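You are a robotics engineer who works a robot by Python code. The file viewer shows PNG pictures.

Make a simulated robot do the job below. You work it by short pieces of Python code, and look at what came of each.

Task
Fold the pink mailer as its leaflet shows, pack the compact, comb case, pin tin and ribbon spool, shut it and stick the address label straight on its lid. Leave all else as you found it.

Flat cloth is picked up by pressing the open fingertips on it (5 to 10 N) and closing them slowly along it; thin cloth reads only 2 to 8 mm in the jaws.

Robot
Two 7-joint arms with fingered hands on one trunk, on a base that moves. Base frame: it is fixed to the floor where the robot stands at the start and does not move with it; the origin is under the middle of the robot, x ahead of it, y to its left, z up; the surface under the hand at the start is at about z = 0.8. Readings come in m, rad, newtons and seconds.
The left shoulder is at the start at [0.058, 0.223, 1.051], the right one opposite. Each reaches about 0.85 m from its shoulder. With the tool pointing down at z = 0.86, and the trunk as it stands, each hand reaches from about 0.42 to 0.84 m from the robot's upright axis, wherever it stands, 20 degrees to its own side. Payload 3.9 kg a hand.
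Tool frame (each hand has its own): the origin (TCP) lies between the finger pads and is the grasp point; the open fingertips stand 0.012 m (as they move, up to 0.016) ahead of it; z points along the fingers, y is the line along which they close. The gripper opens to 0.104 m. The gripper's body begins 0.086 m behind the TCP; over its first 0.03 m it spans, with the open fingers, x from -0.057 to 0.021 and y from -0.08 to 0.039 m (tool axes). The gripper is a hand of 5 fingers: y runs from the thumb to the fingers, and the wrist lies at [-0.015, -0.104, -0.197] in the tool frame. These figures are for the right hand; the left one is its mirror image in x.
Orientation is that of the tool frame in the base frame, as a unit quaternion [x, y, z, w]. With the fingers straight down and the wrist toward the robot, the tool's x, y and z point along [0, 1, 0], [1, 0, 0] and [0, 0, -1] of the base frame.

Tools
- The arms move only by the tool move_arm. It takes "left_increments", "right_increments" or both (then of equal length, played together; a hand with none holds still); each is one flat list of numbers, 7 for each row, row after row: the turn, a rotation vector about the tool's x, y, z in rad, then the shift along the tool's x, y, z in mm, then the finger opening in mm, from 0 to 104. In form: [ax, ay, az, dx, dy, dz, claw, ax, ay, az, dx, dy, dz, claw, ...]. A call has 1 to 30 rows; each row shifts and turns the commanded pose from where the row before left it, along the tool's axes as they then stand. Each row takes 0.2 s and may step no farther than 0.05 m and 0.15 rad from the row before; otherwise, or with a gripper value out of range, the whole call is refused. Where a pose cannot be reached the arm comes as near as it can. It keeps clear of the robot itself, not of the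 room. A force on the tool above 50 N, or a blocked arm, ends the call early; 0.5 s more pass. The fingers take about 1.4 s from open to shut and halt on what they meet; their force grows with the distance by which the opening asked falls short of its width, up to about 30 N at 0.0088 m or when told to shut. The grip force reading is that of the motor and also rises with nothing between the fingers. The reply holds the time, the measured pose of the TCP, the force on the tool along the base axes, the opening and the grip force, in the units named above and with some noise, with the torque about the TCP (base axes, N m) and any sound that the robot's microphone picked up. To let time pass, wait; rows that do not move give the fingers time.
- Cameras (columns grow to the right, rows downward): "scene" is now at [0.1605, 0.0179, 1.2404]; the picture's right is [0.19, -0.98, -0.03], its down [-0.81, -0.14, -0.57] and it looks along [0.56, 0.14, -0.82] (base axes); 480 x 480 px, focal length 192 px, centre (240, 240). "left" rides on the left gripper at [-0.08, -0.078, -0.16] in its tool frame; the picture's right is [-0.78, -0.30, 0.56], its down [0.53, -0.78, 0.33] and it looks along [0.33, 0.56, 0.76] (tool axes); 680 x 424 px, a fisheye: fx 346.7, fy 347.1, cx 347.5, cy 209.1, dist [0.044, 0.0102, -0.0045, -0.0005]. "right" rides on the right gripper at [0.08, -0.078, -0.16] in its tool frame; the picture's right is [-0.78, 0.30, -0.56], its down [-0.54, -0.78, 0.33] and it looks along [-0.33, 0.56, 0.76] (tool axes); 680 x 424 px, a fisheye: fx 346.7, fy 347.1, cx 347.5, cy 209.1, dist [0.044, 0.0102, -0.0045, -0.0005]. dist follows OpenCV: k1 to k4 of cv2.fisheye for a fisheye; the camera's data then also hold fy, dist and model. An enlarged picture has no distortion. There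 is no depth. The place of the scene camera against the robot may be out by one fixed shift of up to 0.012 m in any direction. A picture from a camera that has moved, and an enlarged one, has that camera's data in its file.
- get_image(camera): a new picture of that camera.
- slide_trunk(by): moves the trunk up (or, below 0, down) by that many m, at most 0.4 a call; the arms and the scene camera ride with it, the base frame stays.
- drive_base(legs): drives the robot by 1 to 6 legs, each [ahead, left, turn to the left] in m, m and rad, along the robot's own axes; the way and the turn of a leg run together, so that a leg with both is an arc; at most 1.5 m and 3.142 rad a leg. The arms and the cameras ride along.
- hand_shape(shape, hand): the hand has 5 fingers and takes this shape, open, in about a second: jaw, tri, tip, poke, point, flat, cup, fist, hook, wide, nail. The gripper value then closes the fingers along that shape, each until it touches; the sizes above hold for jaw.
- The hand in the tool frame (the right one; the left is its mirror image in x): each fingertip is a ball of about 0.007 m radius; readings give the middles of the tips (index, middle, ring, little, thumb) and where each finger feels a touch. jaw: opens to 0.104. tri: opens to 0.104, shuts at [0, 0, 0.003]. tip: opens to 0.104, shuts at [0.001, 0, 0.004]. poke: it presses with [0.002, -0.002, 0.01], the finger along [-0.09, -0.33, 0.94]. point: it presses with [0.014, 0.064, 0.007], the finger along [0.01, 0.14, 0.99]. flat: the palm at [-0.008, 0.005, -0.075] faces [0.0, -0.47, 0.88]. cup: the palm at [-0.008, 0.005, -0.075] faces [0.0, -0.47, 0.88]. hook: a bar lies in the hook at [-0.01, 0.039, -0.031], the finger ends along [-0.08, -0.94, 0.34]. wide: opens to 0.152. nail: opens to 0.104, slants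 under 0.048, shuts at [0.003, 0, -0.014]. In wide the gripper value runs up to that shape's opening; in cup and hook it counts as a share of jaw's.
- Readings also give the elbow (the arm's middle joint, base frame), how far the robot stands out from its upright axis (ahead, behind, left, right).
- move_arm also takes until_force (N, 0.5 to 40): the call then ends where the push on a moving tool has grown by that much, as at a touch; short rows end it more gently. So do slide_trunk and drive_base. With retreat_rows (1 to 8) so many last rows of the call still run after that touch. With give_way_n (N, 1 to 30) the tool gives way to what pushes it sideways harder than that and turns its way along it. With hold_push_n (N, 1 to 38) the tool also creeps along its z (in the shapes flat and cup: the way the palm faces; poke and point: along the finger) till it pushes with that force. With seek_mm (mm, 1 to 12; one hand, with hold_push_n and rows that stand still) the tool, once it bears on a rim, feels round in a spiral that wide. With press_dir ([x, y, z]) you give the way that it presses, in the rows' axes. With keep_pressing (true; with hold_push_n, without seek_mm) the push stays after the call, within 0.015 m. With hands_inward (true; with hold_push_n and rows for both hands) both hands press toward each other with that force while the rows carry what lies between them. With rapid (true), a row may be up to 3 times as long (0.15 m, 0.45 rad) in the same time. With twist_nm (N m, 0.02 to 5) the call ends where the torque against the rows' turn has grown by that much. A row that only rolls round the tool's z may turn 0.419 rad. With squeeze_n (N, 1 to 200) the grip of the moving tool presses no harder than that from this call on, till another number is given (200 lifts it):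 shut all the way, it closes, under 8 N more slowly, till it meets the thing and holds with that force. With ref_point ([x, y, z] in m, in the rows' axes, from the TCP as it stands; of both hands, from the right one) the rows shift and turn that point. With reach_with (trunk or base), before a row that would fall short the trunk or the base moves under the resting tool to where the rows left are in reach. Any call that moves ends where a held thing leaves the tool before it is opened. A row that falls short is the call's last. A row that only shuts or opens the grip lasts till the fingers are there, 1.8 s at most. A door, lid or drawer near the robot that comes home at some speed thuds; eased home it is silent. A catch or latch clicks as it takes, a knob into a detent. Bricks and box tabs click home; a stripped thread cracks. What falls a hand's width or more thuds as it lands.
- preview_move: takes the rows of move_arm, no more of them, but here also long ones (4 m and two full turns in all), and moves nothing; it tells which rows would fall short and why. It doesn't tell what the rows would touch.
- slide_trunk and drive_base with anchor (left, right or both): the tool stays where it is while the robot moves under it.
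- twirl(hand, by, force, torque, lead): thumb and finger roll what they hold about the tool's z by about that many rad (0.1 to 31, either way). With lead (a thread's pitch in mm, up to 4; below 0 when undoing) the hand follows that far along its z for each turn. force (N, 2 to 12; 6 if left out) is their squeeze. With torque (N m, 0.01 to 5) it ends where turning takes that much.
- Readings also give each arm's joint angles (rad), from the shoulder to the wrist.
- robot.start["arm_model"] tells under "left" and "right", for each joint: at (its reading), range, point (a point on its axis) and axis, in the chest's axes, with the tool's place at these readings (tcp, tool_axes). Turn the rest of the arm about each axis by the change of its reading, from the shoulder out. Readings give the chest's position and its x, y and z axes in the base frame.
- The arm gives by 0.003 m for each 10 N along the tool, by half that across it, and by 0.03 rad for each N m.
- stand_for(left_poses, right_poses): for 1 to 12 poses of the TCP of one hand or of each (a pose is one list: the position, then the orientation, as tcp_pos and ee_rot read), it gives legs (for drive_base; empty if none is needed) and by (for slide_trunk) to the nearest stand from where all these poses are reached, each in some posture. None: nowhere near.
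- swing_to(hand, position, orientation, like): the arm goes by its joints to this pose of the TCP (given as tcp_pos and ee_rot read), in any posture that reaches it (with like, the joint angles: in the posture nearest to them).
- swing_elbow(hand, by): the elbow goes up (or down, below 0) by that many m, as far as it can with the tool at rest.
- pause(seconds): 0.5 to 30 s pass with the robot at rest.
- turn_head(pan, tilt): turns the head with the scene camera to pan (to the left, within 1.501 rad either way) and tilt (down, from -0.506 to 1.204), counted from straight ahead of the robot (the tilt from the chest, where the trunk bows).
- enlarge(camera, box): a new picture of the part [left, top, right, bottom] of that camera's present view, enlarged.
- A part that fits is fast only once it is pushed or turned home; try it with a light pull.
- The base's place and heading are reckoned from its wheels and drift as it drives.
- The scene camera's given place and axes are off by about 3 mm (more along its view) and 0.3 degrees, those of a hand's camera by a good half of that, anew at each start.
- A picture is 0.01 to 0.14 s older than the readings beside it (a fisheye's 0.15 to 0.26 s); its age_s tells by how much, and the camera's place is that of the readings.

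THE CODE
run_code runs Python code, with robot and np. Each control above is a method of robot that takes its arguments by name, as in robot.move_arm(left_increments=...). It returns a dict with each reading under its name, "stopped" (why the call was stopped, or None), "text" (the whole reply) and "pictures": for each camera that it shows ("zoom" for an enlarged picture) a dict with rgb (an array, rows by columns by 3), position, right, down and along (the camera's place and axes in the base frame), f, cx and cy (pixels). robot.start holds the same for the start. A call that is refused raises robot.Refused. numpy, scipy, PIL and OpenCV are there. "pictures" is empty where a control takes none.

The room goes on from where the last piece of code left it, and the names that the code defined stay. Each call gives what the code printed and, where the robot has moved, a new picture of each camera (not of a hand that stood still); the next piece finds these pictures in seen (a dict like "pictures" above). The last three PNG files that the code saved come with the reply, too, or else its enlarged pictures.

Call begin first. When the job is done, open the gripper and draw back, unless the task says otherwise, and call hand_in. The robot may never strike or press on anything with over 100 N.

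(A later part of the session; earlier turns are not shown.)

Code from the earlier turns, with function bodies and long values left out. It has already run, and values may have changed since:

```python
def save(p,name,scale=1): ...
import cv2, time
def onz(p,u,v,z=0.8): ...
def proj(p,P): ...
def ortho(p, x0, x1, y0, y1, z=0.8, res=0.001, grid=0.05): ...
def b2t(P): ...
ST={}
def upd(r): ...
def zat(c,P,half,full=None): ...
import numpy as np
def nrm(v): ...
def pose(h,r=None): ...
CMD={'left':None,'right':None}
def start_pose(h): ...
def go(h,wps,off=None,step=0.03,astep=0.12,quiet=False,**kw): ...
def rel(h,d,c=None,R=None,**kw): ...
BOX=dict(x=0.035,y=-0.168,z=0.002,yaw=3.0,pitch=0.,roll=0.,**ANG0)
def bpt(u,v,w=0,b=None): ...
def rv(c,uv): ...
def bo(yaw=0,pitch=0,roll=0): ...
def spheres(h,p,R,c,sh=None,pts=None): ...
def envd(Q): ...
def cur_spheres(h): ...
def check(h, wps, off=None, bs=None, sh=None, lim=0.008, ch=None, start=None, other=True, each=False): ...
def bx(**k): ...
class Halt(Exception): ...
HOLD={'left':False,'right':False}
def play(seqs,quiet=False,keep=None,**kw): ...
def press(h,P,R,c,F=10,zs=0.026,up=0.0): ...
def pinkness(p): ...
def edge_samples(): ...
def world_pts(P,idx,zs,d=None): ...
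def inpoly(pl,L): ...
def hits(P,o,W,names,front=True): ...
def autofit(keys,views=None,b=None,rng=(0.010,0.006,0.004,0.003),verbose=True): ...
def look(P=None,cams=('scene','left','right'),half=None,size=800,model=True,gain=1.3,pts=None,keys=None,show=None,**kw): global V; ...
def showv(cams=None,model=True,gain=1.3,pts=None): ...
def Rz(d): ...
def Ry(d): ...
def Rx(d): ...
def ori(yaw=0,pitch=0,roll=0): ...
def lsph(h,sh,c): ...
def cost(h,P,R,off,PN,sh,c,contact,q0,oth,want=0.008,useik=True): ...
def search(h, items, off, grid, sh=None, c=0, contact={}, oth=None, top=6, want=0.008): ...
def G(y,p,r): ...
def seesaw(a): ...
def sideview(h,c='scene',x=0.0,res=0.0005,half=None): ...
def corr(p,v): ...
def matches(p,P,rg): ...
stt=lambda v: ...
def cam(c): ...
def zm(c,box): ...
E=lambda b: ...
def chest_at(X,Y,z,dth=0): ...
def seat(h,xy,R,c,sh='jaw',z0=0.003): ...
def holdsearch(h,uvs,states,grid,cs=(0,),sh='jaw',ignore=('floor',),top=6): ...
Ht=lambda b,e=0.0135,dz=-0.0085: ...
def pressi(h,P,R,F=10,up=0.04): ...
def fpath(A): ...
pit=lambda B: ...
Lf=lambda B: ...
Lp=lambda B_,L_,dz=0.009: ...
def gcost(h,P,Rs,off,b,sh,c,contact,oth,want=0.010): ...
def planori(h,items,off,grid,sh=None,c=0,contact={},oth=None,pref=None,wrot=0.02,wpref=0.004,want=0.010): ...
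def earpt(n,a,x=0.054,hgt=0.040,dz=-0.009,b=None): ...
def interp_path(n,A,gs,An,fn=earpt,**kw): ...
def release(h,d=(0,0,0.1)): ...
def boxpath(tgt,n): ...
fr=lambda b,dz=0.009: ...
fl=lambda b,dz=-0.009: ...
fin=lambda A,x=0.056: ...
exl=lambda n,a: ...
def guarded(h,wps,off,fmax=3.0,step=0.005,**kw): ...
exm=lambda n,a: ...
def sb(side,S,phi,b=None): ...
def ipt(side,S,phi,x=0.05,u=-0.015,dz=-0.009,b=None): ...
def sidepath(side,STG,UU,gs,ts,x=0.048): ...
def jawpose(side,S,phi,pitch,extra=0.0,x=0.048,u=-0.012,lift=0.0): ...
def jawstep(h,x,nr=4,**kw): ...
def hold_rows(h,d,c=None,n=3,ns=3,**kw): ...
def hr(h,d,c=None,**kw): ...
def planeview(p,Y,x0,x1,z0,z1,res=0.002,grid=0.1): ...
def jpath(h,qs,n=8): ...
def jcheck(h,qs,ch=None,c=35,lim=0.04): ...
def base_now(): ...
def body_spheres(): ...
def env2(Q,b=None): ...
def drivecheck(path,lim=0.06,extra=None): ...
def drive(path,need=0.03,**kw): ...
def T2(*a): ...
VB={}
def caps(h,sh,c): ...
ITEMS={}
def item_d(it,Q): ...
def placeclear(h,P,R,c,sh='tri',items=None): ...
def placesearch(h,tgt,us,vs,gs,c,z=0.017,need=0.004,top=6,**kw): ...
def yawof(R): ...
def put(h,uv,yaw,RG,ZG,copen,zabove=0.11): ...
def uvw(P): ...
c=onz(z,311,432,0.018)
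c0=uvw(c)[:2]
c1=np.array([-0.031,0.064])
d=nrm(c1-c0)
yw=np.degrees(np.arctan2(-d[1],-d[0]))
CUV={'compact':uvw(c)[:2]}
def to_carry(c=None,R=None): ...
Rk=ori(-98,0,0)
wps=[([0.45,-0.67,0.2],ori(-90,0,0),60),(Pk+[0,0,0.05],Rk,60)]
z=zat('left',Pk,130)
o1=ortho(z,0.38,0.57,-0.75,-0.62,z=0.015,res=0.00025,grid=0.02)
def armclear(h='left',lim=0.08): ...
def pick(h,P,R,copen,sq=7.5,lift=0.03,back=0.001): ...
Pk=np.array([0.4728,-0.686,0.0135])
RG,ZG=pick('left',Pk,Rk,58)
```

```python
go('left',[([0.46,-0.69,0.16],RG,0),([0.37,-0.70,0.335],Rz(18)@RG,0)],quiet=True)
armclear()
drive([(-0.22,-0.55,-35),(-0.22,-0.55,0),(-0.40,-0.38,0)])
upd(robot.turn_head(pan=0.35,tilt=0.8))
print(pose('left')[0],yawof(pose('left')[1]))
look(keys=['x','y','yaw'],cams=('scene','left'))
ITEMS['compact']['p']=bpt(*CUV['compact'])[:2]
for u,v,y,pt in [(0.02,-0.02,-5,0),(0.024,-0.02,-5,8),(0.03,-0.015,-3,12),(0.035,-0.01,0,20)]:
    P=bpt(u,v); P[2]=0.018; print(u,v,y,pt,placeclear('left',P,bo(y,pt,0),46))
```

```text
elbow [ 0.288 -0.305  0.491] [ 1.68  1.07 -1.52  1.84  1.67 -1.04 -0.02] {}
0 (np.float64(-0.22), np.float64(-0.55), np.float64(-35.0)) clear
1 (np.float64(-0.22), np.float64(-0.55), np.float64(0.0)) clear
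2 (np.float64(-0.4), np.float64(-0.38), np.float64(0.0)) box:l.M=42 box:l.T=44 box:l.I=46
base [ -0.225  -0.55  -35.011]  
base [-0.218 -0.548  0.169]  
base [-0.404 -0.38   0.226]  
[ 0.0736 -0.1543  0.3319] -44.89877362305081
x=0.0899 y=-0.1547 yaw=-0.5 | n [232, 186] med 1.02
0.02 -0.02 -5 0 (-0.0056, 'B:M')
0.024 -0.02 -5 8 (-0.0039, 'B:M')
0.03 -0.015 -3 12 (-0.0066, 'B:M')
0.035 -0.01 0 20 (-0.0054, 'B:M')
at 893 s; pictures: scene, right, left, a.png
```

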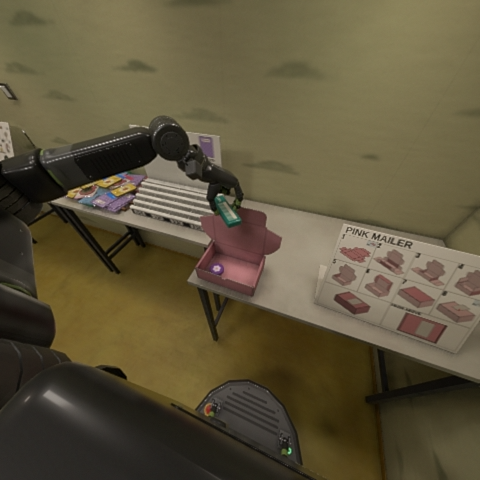

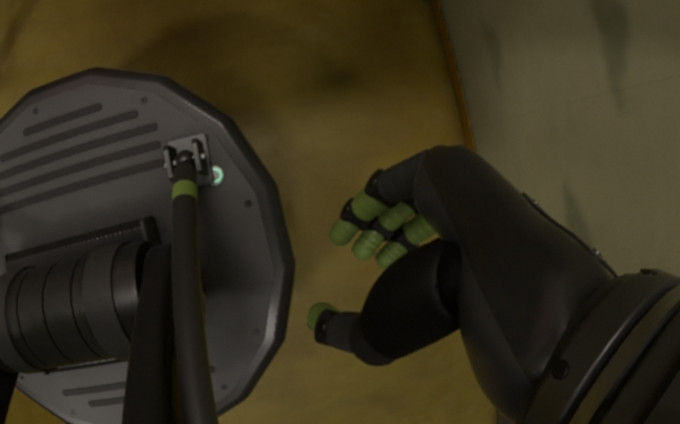

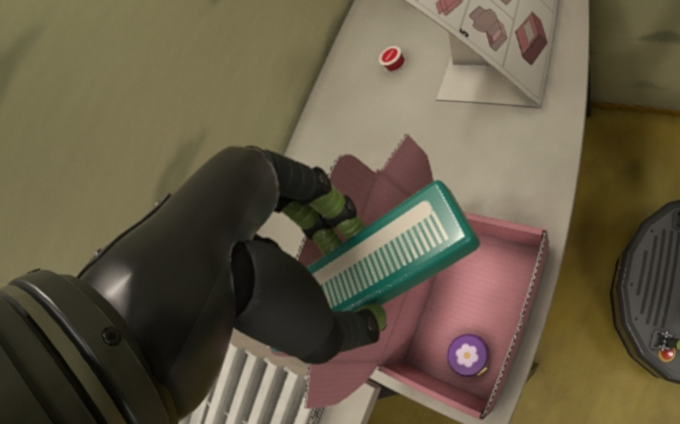

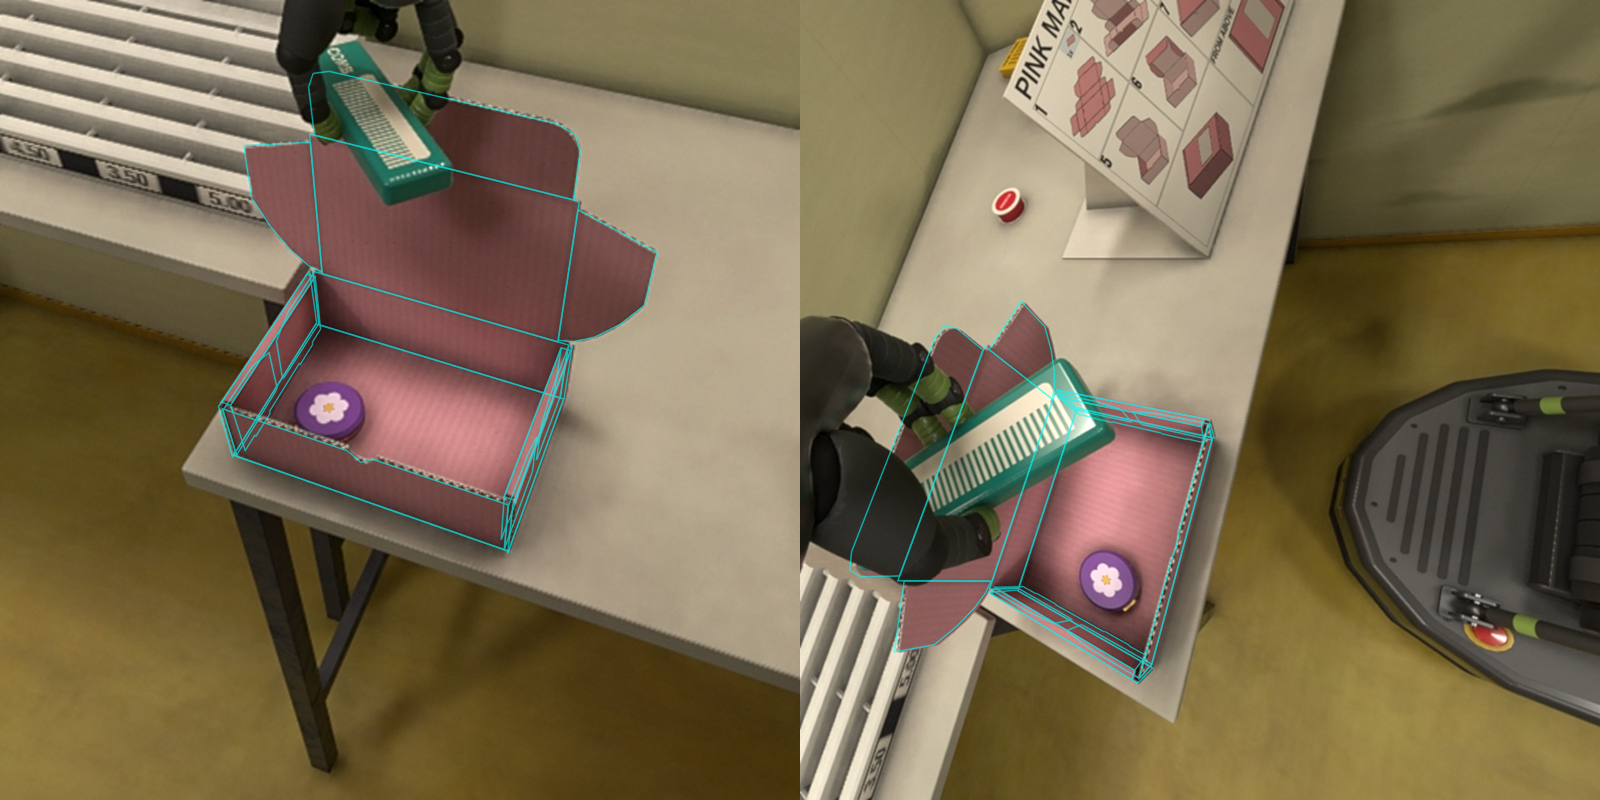

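```python
P=bpt(0.009,-0.022); R=Rz(-20+BOX['yaw']-yawof(RG))@RG
check('left',[([P[0]-0.01,P[1],0.25],R,36),([P[0],P[1],0.11],R,36),([P[0],P[1],0.018],R,45)])
go('left',[([P[0]-0.015,P[1],0.30],R,0),([P[0]-0.008,P[1],0.13],R,0)],quiet=True)
look(keys=['x','y','yaw'],cams=('scene','left'))
```

```text
0 ok m0.58 
1 ok m0.59 
2 ok m0.78 floor:T=3 floor:I=4 floor:M=4 table:T=6 B:M=6 table:I=7 table:M=7 L:M=7
x=0.0904 y=-0.1558 yaw=-0.6 | n [215, 146] med 0.91
at 895 s; pictures: scene, left, a.png
```

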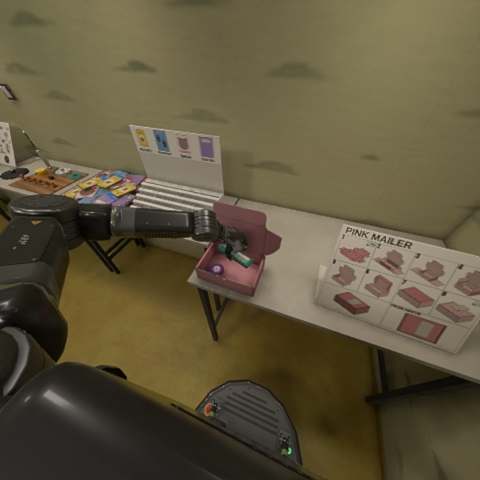

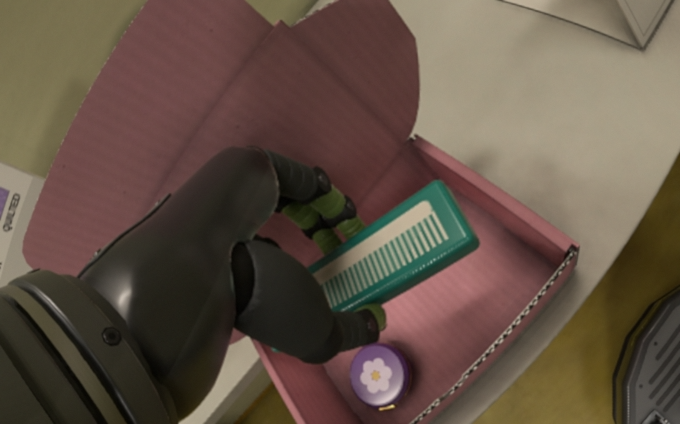

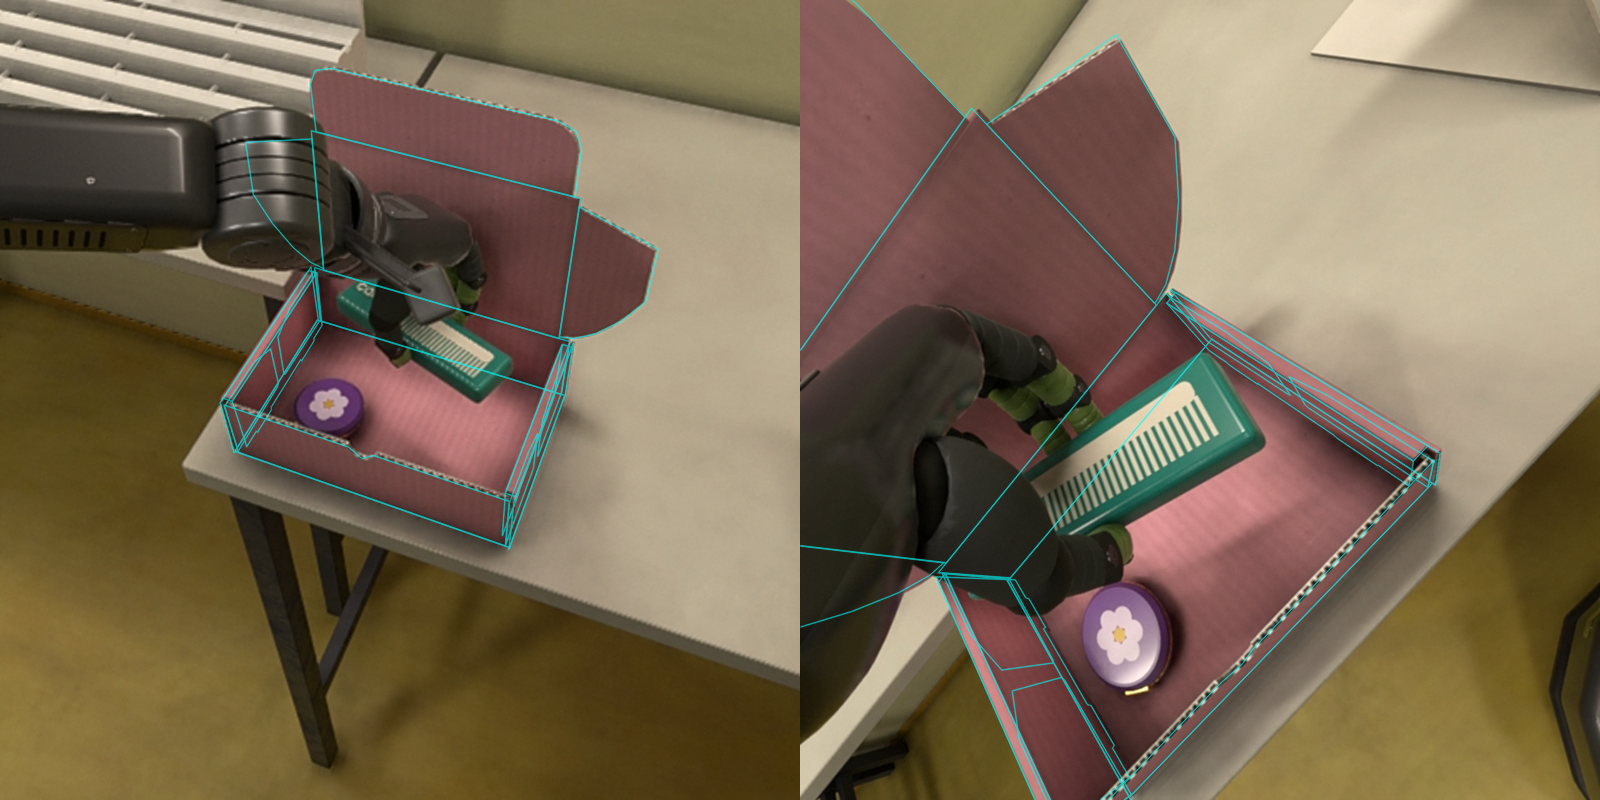

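```python
ITEMS['compact']['p']=bpt(*CUV['compact'])[:2]
p=put('left',(0.009,-0.022),-20,RG,ZG,46)
p,R=start_pose('left')
go('left',[(p+[-0.02,0.01,0.06],R,46)],quiet=True)
look(keys=['x','y','yaw'],cams=('scene','left'))
def topview(c,z=0.018,name='z1.png'):
    zz=zat(c,bpt(0,0,0.01),150 if c!='scene' else 45)
    us=np.arange(0.09,-0.09,-0.0003); vs=np.arange(0.13,-0.13,-0.0003); VV,UU_=np.meshgrid(vs,us)
    P=np.stack([UU_.ravel(),VV.ravel(),np.zeros(VV.size)],1)@Rz(BOX['yaw']).T+[BOX['x'],BOX['y'],z]
    uv=proj(zz,P).astype(np.float32); im=cv2.remap(zz['rgb'],uv[:,0].reshape(VV.shape),uv[:,1].reshape(VV.shape),cv2.INTER_LINEAR)
    im=np.clip(im*1.4,0,255).astype(np.uint8).copy(); px=lambda u,v:(int((0.13-v)/0.0003),int((0.09-u)/0.0003))
    for v in np.arange(-0.12,0.121,0.02): cv2.line(im,px(0.09,v),px(0.085,v),(255,255,0),1); cv2.putText(im,'%.2f'%v,(px(0,v)[0]-15,30),0,0.4,(255,255,0),1)
    for u in np.arange(-0.08,0.081,0.02): cv2.line(im,px(u,0.13),px(u,0.125),(255,255,0),1); cv2.putText(im,'%.2f'%u,(20,px(u,0)[1]+4),0,0.4,(255,255,0),1)
    cv2.rectangle(im,px(0.0735,0.1085),px(-0.0735,-0.1085),(0,255,255),1)
    return im
save(np.hstack([topview('left'),topview('scene')]),'z1.png')
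```

```text
clearance (0.006, 'B:M')
t=899.9 | L p=[ 0.0996 -0.1777  0.0155] F=[-0.3 -1.2  1.4] gap=35.2 gf=7.6 touch:I[ 0.114 -0.192  0.012],M[ 0.12  -0.175  0.011],T[ 0.079 -0.17   0.013] STOPPED: stopped in row 11 (left hand): the force on the tool changed by as much as was asked; the commanded pose now l
t=901.6 | L p=[ 0.0995 -0.1774  0.0151] F=[ 0.1 -0.3  0.7] gap=45.3 gf=0.1
x=0.0906 y=-0.1552 yaw=-0.7 | n [219, 128] med 0.88
at 904 s; pictures: scene, left, a.png, z1.png
```

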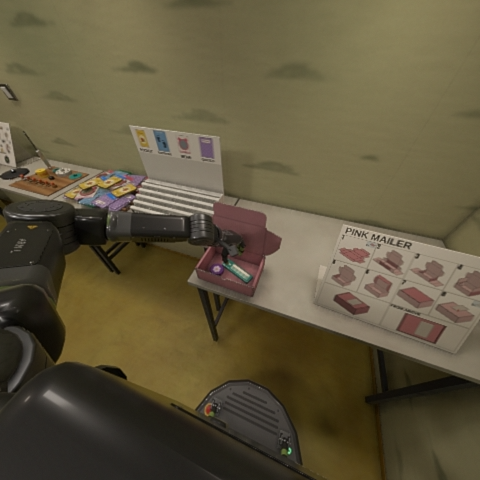

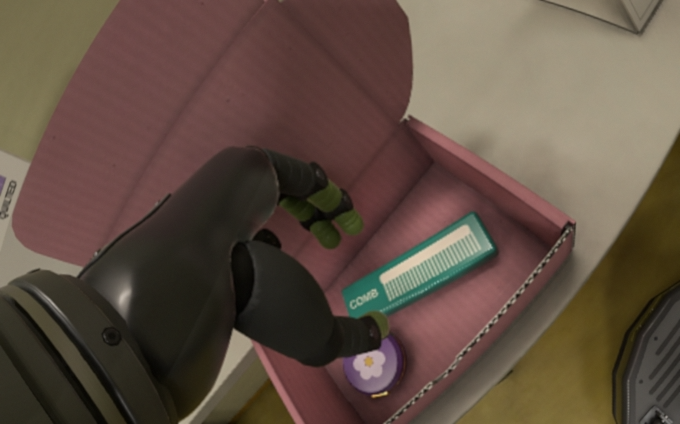

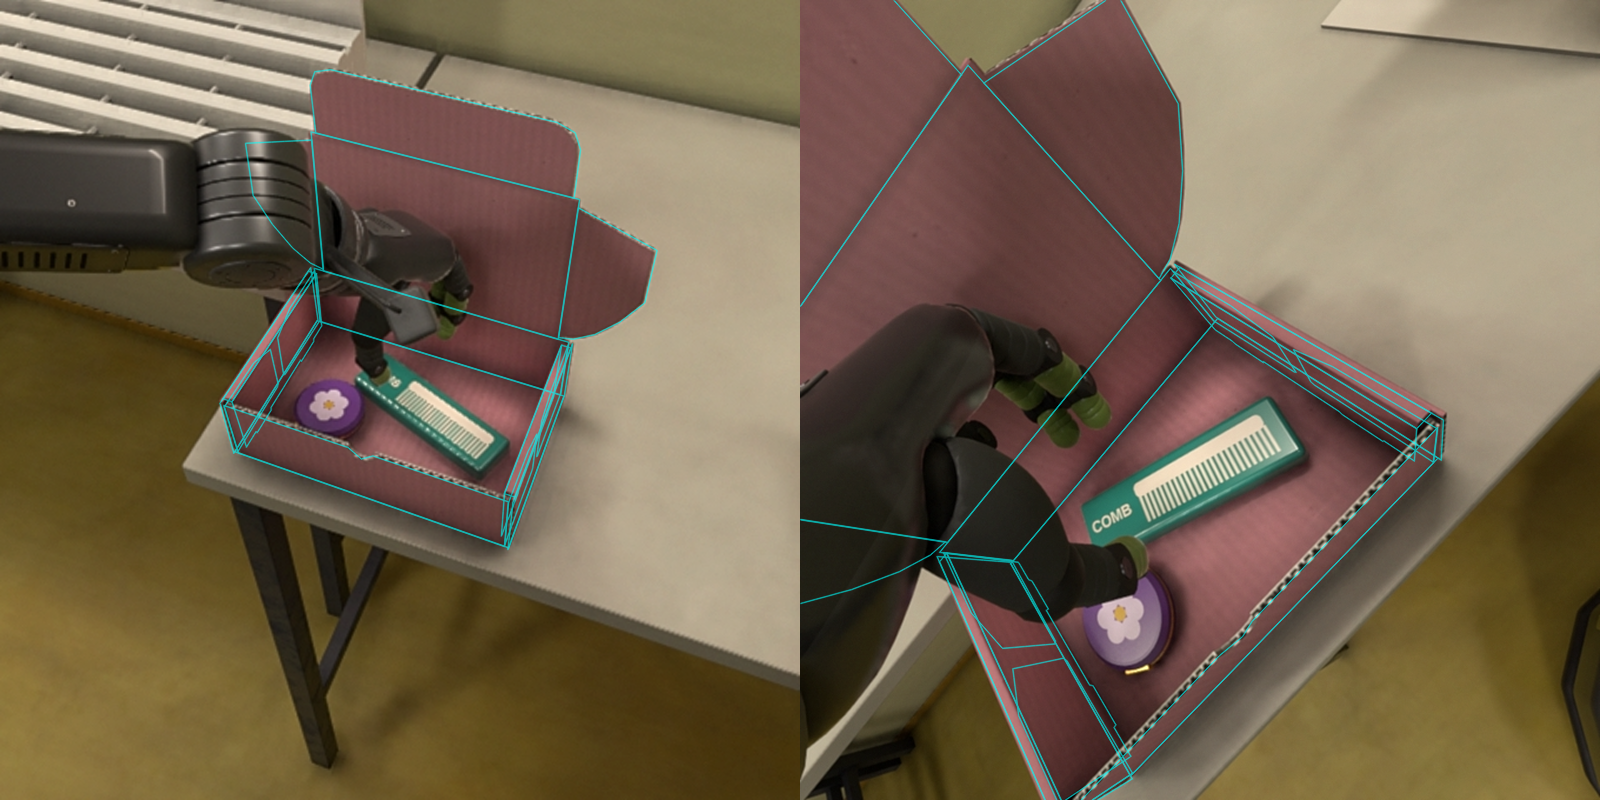

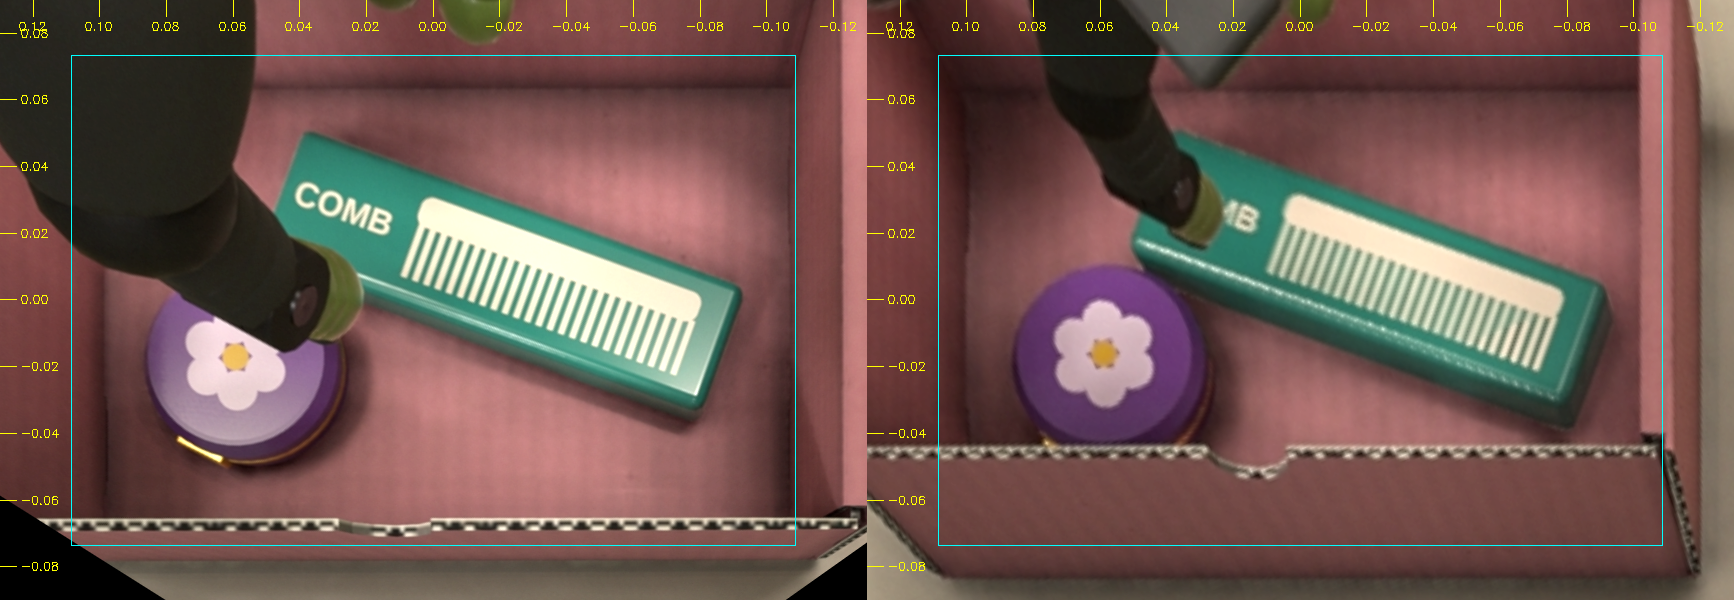

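```python
ITEMS['compact']['p']=bpt(-0.017,0.059)[:2]
ITEMS['comb']=dict(p=bpt(0.009,-0.0215)[:2],a=0.019,b=0.0695,h=0.015,yaw=-20+BOX['yaw'])
def bz(u,v,z): P=bpt(u,v); P[2]=z; return P
R1=bo(-90,0,0); R2=bo(-90,0,6)
print(placeclear('left',bz(-0.040,-0.026,0.0165),R1,0),placeclear('left',bz(0.018,-0.025,0.0165),R2,0,items={}))
wps=[(bz(-0.035,-0.026,0.12),R1,0),(bz(-0.040,-0.026,0.0165),R1,0),(bz(0.018,-0.025,0.0165),R2,0)]
check('left',wps)
go('left',[wps[0],(None,None,0,3)],quiet=True)
go('left',[(bz(-0.040,-0.026,0.03),R1,0)],step=0.02,quiet=True)
go('left',[wps[1]],step=0.004,until_force=2)
go('left',[(bz(0.012,-0.025,0.0165),R2,0)],step=0.005,until_force=3)
look(keys=['x','y','yaw'],cams=('scene','left'))
save(np.hstack([topview('left'),topview('scene')]),'z1.png')
```

```text
(0.0058, 'comb:M') (0.0072, 'B:L')
0 ok m0.71 
1 ok m0.82 floor:I=2 floor:M=2 floor:T=3 table:I=5 table:M=5 table:T=6
2 ok m0.85 floor:I=1 floor:M=2 floor:T=3 table:I=4 table:M=5 table:T=6 B:L=7 L:L=7
t=910.2 | L p=[ 0.0506 -0.1811  0.0151] F=[-0.2  0.1 -0.6] gap=0.0 gf=7.1
t=912.9 | L p=[ 0.1027 -0.1804  0.0154] F=[ 0.2  0.1 -0.6] gap=0.0 gf=7.9
x=0.0907 y=-0.1554 yaw=-0.6 | n [200, 68] med 0.67
at 915 s; pictures: scene, left, a.png, z1.png
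```

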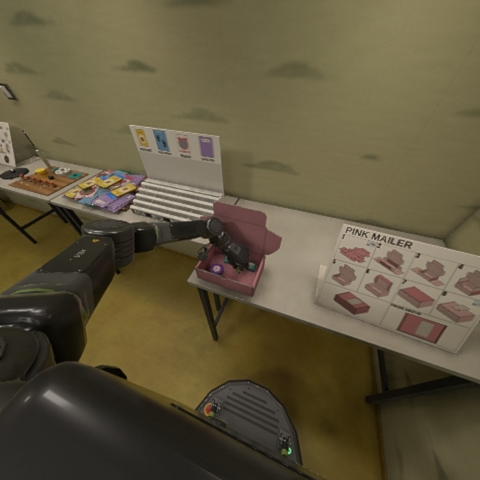

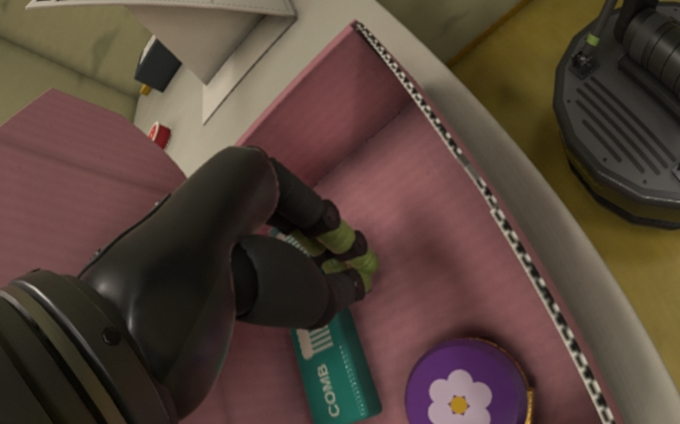

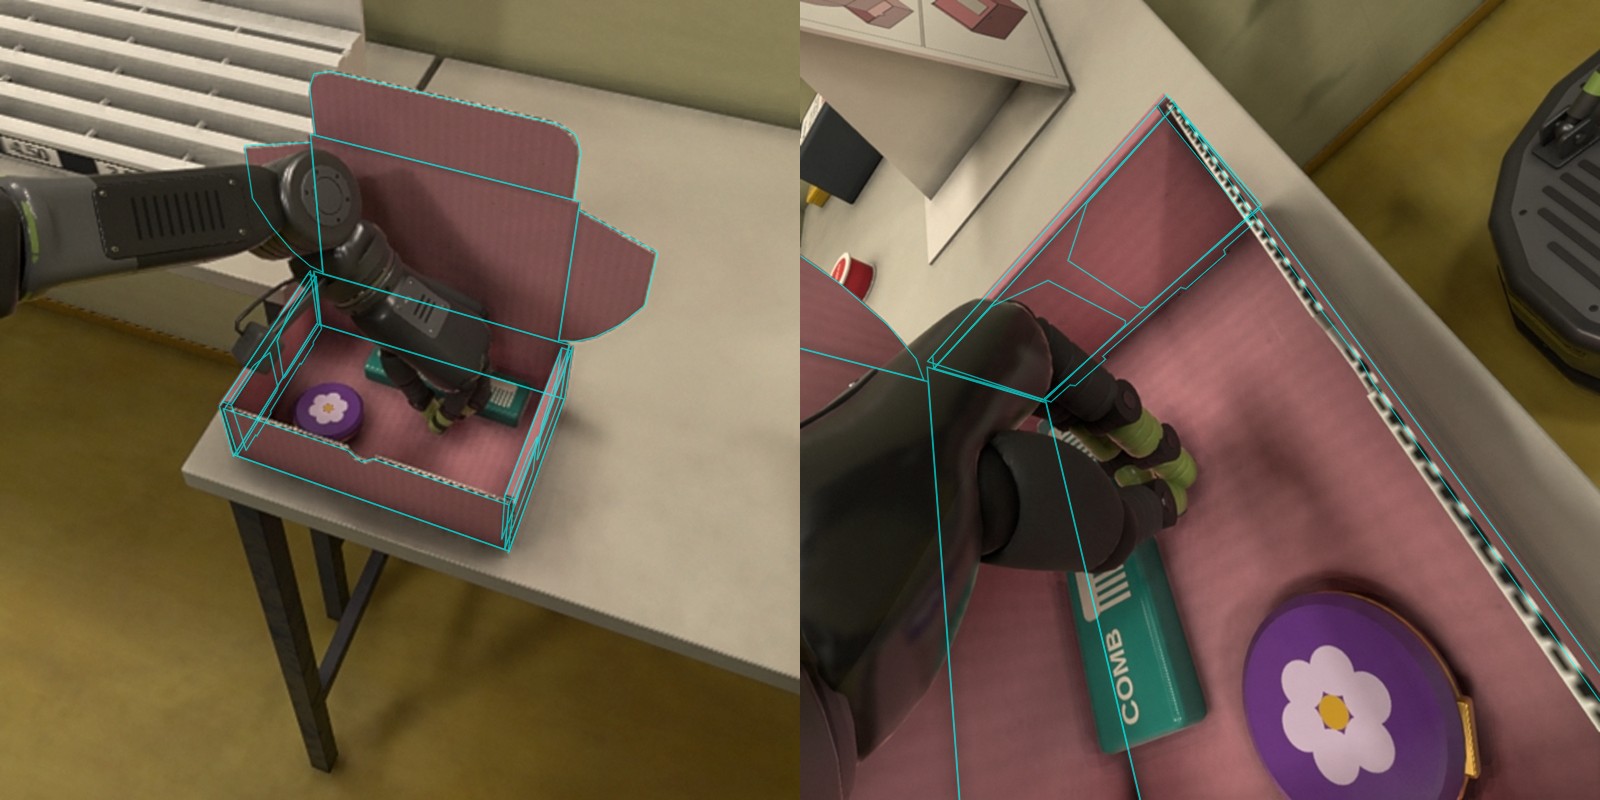

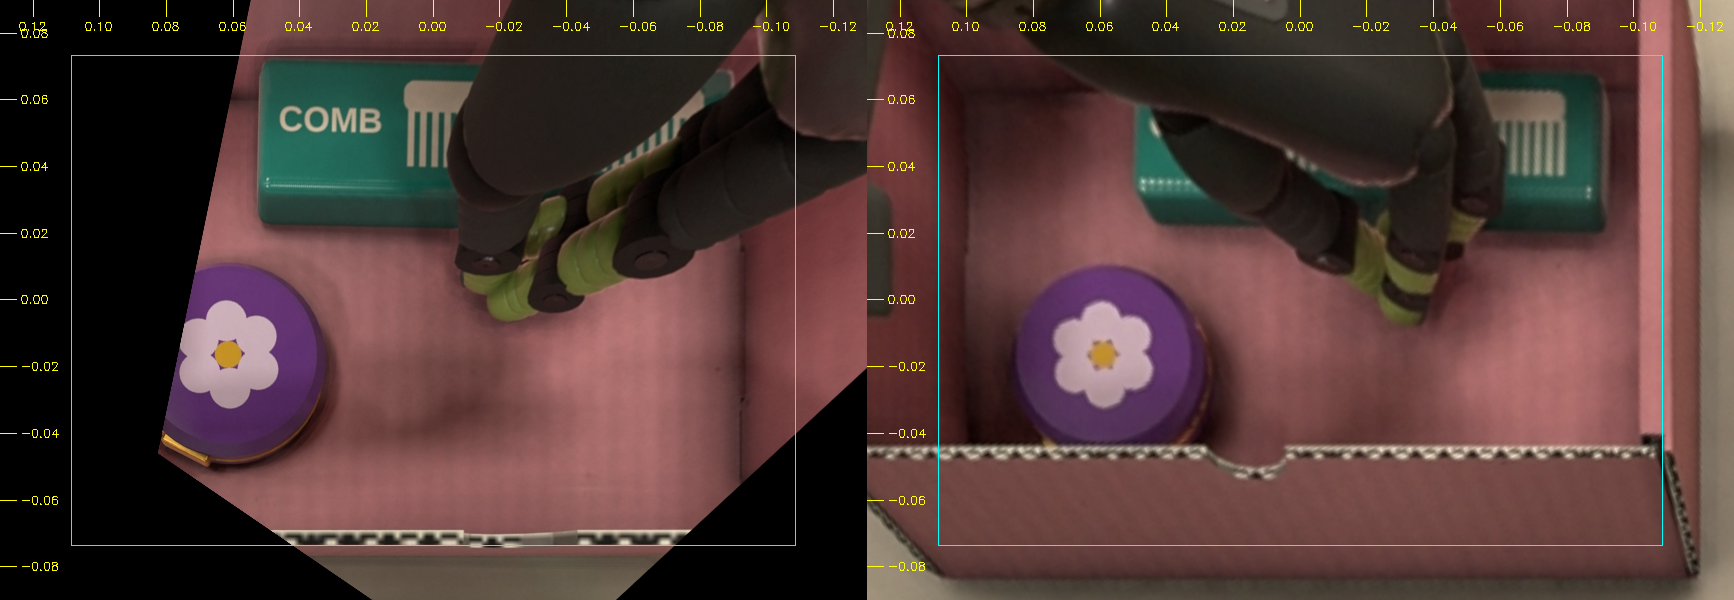

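```python
CUV['comb']=np.array([0.051,-0.019])
p,R=start_pose('left')
go('left',[(p+[-0.008,0,0.004],R,0),(p+[-0.015,0,0.06],R,0)],step=0.015,quiet=True)
to_carry(60)
Pt=np.array([0.508,-0.9622,0.016]); Rt=ori(-14.7,0,-14)
for S in [(-0.13,-0.68,-55),(-0.14,-0.66,-50),(-0.13,-0.66,-45)]:
    print(S); drivecheck([(-0.22,-0.55,0),(-0.22,-0.55,S[2]),S])
    ch=chest_at(S[0],S[1],0.4685,S[2]); P0=np.array([S[0],S[1],0])+Rz(S[2])@[0.48,0.22,0.335]
    check('left',[([0.44,-0.86,0.2],ori(-40,0,-14),66),(Pt+[0,0,0.06],Rt,66),(Pt,Rt,66)],ch=ch,start=(P0,ori(S[2]-45,8,8),np.array(ST['left_joint angles'])),other=False,lim=0.02)
    print('carry pt',P0)
```

```text
[ 1.78  1.15 -1.67  1.99  1.51 -0.85  0.06] [-0.2448  0.1355  0.502 ]
(-0.13, -0.68, -55)
0 (np.float64(-0.22), np.float64(-0.55), np.float64(0.0)) box:l.T=49 box:l.M=50 box:l.I=50
1 (np.float64(-0.22), np.float64(-0.55), np.float64(-55.0)) leaflet:l.I=57 leaflet:l.T=59
2 (np.float64(-0.13), np.float64(-0.68), np.float64(-55.0)) legR:base=23 leaflet:l.I=57 leaflet:l.T=59
0 ok m0.50 
1 ok m0.64 
2 ok m1.04 table:M=3 table:T=5 table:I=7 leaflet:upper=18
carry pt [ 0.3255 -0.947   0.335 ]
(-0.14, -0.66, -50)
0 (np.float64(-0.22), np.float64(-0.55), np.float64(0.0)) box:l.T=49 box:l.M=50 box:l.I=50
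1 (np.float64(-0.22), np.float64(-0.55), np.float64(-50.0)) clear
2 (np.float64(-0.14), np.float64(-0.66), np.float64(-50.0)) legR:base=37
0 ok m0.54 
1 ok m0.79 leaflet:upper=30
2 ok m0.89 table:M=3 leaflet:upper=4 table:T=5 table:I=7 leaflet:fore=30
carry pt [ 0.3371 -0.8863  0.335 ]
(-0.13, -0.66, -45)
0 (np.float64(-0.22), np.float64(-0.55), np.float64(0.0)) box:l.T=49 box:l.M=50 box:l.I=50
1 (np.float64(-0.22), np.float64(-0.55), np.float64(-45.0)) clear
2 (np.float64(-0.13), np.float64(-0.66), np.float64(-45.0)) legR:base=34
0 ok m0.55 
1 ok m0.83 leaflet:upper=26
2 ok m0.78 leaflet:upper=-1 table:M=3 table:T=5 table:I=7 leaflet:fore=21
carry pt [ 0.365  -0.8438  0.335 ]
at 922 s; pictures: scene, left
```

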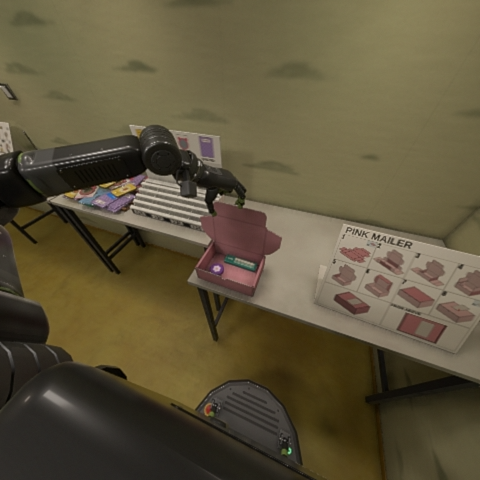

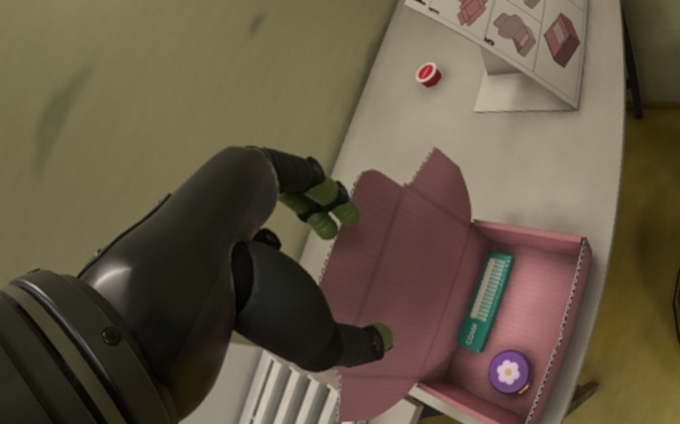

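```python
print(pose('left')[0],base_now())
N,Q,Rr=cur_spheres('left'); X0,Y0,d0=base_now(); Ql=(Q-[X0,Y0,0])@Rz(d0); W=Ql@Rz(-55).T+[-0.13,-0.68,0]
print((W[:,1]-Rr).min(), {k:round(float((d-Rr).min()),3) for k,d in env2(W).items()})
print(envd(np.array([[0.3,-1.0,0.3]])))
```

```text
[ 0.0745 -0.1567  0.3381] (np.float64(-0.40380026205666625), np.float64(-0.3800484289705296), np.float64(0.22608579145373203))
-0.9795407903914339 {'table': 0.326, 'table2': 0.671, 'display': 0.522, 'leaflet': 0.107, 'wall': 0.19, 'rwall': 0.06, 'disp': 0.254, 'legL': 0.602, 'legR': 0.326, 'cab': 0.835, 'shelf': 1.374, 'lfoot': 0.326, 'box': 0.302}
{'table': array([0.3]), 'table2': array([1.0536]), 'display': array([1.0464]), 'leaflet': array([0.1018]), 'wall': array([0.33]), 'rwall': array([0.04]), 'disp': array([0.2393])}
at 922 s; pictures: none, as the robot has not moved
```

```python
rel('left',[-0.02,0.05,0.0],quiet=True)
drive([(-0.22,-0.55,0),(-0.22,-0.55,-55),(-0.135,-0.668,-55)],need=0.025)
upd(robot.turn_head(pan=0.5,tilt=0.8))
armclear()
wps=[([0.45,-0.88,0.25],ori(-60,0,-5),66),([0.48,-0.92,0.16],ori(-30,0,-14),66)]
check('left',wps,lim=0.02); go('left',wps); armclear()
z=zat('left',Pt,110); save(z,'z0.png'); VB['t1']=z
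```

```text
0 (np.float64(-0.22), np.float64(-0.55), np.float64(0.0)) box:l.T=47 box:l.I=47 box:l.M=49
1 (np.float64(-0.22), np.float64(-0.55), np.float64(-55.0)) clear
2 (np.float64(-0.135), np.float64(-0.668), np.float64(-55.0)) legR:base=35
base [-0.213 -0.548  0.169]  
base [ -0.218  -0.55  -55.752]  
base [ -0.132  -0.672 -54.778]  
elbow [ 0.365 -0.456  0.489] [ 1.77  1.31 -1.64  2.    1.61 -0.87 -0.12] {}
0 ok m0.54 
1 ok m0.79 
t=934.6 | L p=[ 0.4815 -0.9183  0.159 ] F=[ 0.2 -1.2  0. ] gap=64.9 gf=0.2
elbow [ 0.38  -0.529  0.442] [ 1.4   1.08 -1.73  1.6   0.89 -0.78  1.38] {}
at 935 s; pictures: scene, right, left, z0.png
```

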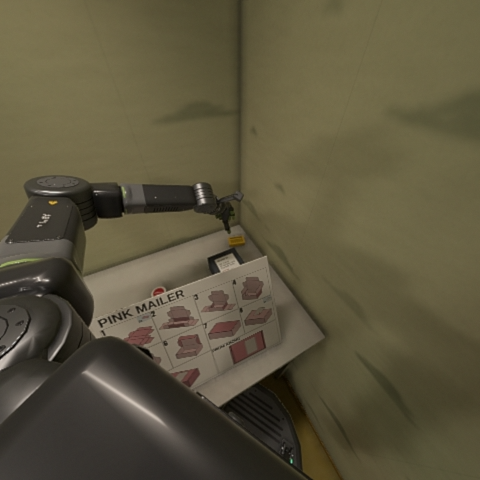

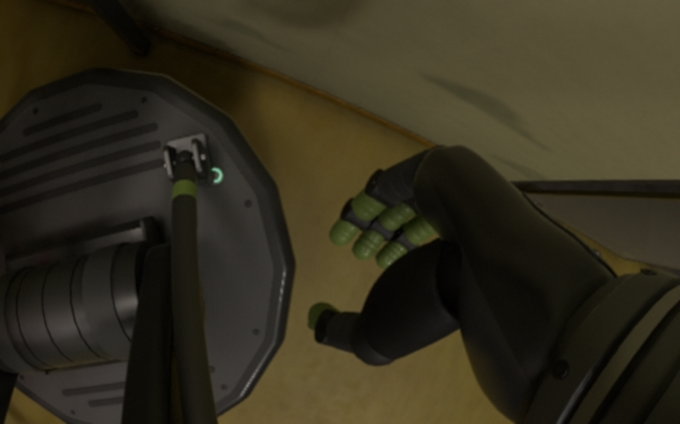

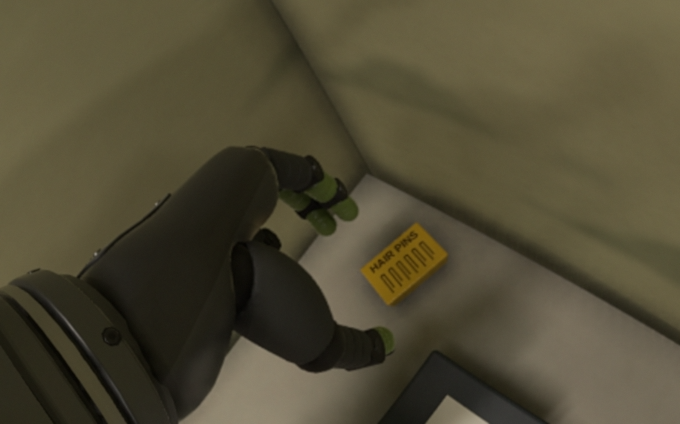

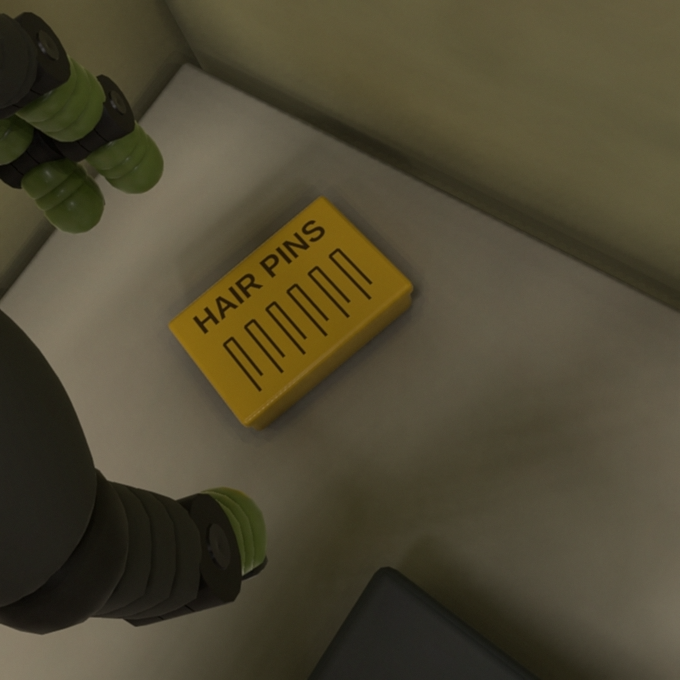

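```python
C=np.array([onz(z,u,v,0.022) for u,v in [(168,325),(322,196),(413,287),(245,426)]]); print(C.round(4))
cen=C.mean(0); d=(C[0]+C[1]-C[2]-C[3]); yt=np.degrees(np.arctan2(d[1],d[0])); print(cen,yt,np.linalg.norm(d)/2,np.linalg.norm(C[0]-C[1]))
print('table corner',onz(z,186,63,0.0),'edge',onz(z,680,311,0.0),'disp corner',onz(z,386,568,0.074))
Pt=np.array([cen[0],cen[1],0.0165]); Rt=ori(yt,0,-13)
N,Q,Rr=spheres('left',Pt,Rt,66,'tri'); print({k:(round(float((d-Rr).min()),3),N[(d-Rr).argmin()]) for k,d in env2(Q).items() if (d-Rr).min()<0.08})
go('left',[(Pt+[0,0.01,0.07],Rt,66),(Pt+[0,0,0.04],Rt,66)],step=0.015); armclear()
```

```text
[[ 0.5465 -0.9284  0.022 ]
 [ 0.5289 -1.0003  0.022 ]
 [ 0.4825 -0.9889  0.022 ]
 [ 0.5008 -0.9171  0.022 ]]
[ 0.5147 -0.9587  0.022 ] -13.89263690331677 0.047412996725141855 0.07403968420067876
table corner [ 0.6295 -1.028   0.    ] edge [ 0.4144 -1.034   0.    ] disp corner [ 0.4324 -0.9108  0.074 ]
{'table': (0.004, np.str_('M')), 'wall': (0.051, np.str_('M')), 'rwall': (0.035, np.str_('C')), 'disp': (0.032, np.str_('T')), 'legR': (0.004, np.str_('M'))}
t=937.5 | L p=[ 0.5114 -0.9589  0.0585] F=[0.3 0.  1.1] gap=64.9 gf=0.1
elbow [ 0.364 -0.613  0.389] [ 1.24  0.78 -1.75  1.21  0.73 -0.8   1.72] {'table:M': 45, 'wall:L': 65, 'rwall:C': 35, 'disp:T': 57, 'legR:M': 45}
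at 938 s; pictures: scene, left
```

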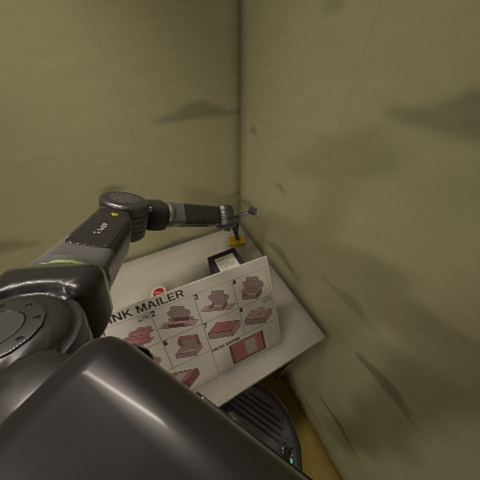

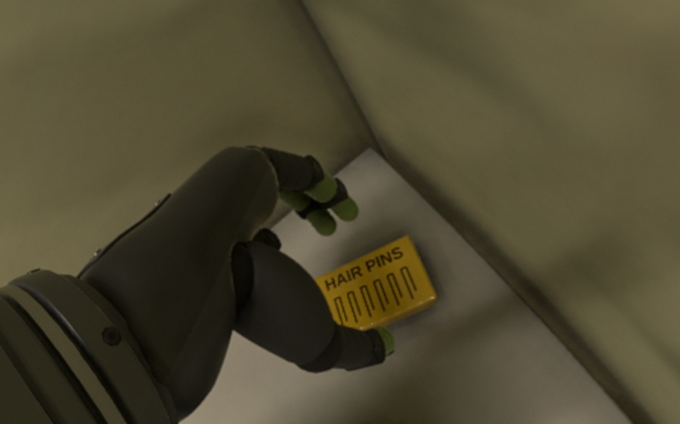

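```python
z2=zat('left',Pt,70)
f=cam('left'); print(onz(f,408,236,0.022),onz(f,436,298,0.022),C[1],C[2])
RG,ZG=pick('left',Pt,Rt,68,back=0.002)
armclear()
```

```text
[ 0.5262 -0.9992  0.022 ] [ 0.4805 -0.9877  0.022 ] [ 0.5289 -1.0003  0.022 ] [ 0.4825 -0.9889  0.022 ]
touch z 0.014699999999999935
t=943.6 | L p=[ 0.5144 -0.9559  0.0158] F=[ 0.2  0.  -0. ] gap=40.0 gf=7.8 touch:I[ 0.533 -0.968  0.015],M[ 0.535 -0.953  0.01 ],T[ 0.489 -0.95   0.015]
t=945.2 | L p=[ 0.5151 -0.9556  0.0451] F=[-0.2  0.2 -0.7] gap=40.2 gf=7.1 touch:I[ 0.534 -0.97   0.045],M[ 0.537 -0.953  0.04 ],T[ 0.49  -0.949  0.044]
elbow [ 0.361 -0.616  0.377] [ 1.21  0.77 -1.75  1.17  0.72 -0.75  1.72] {'table:M': 32, 'wall:L': 61, 'rwall:C': 39, 'disp:T': 53, 'legR:M': 32}
at 945 s; pictures: scene, left, 1265_zoom.png
```

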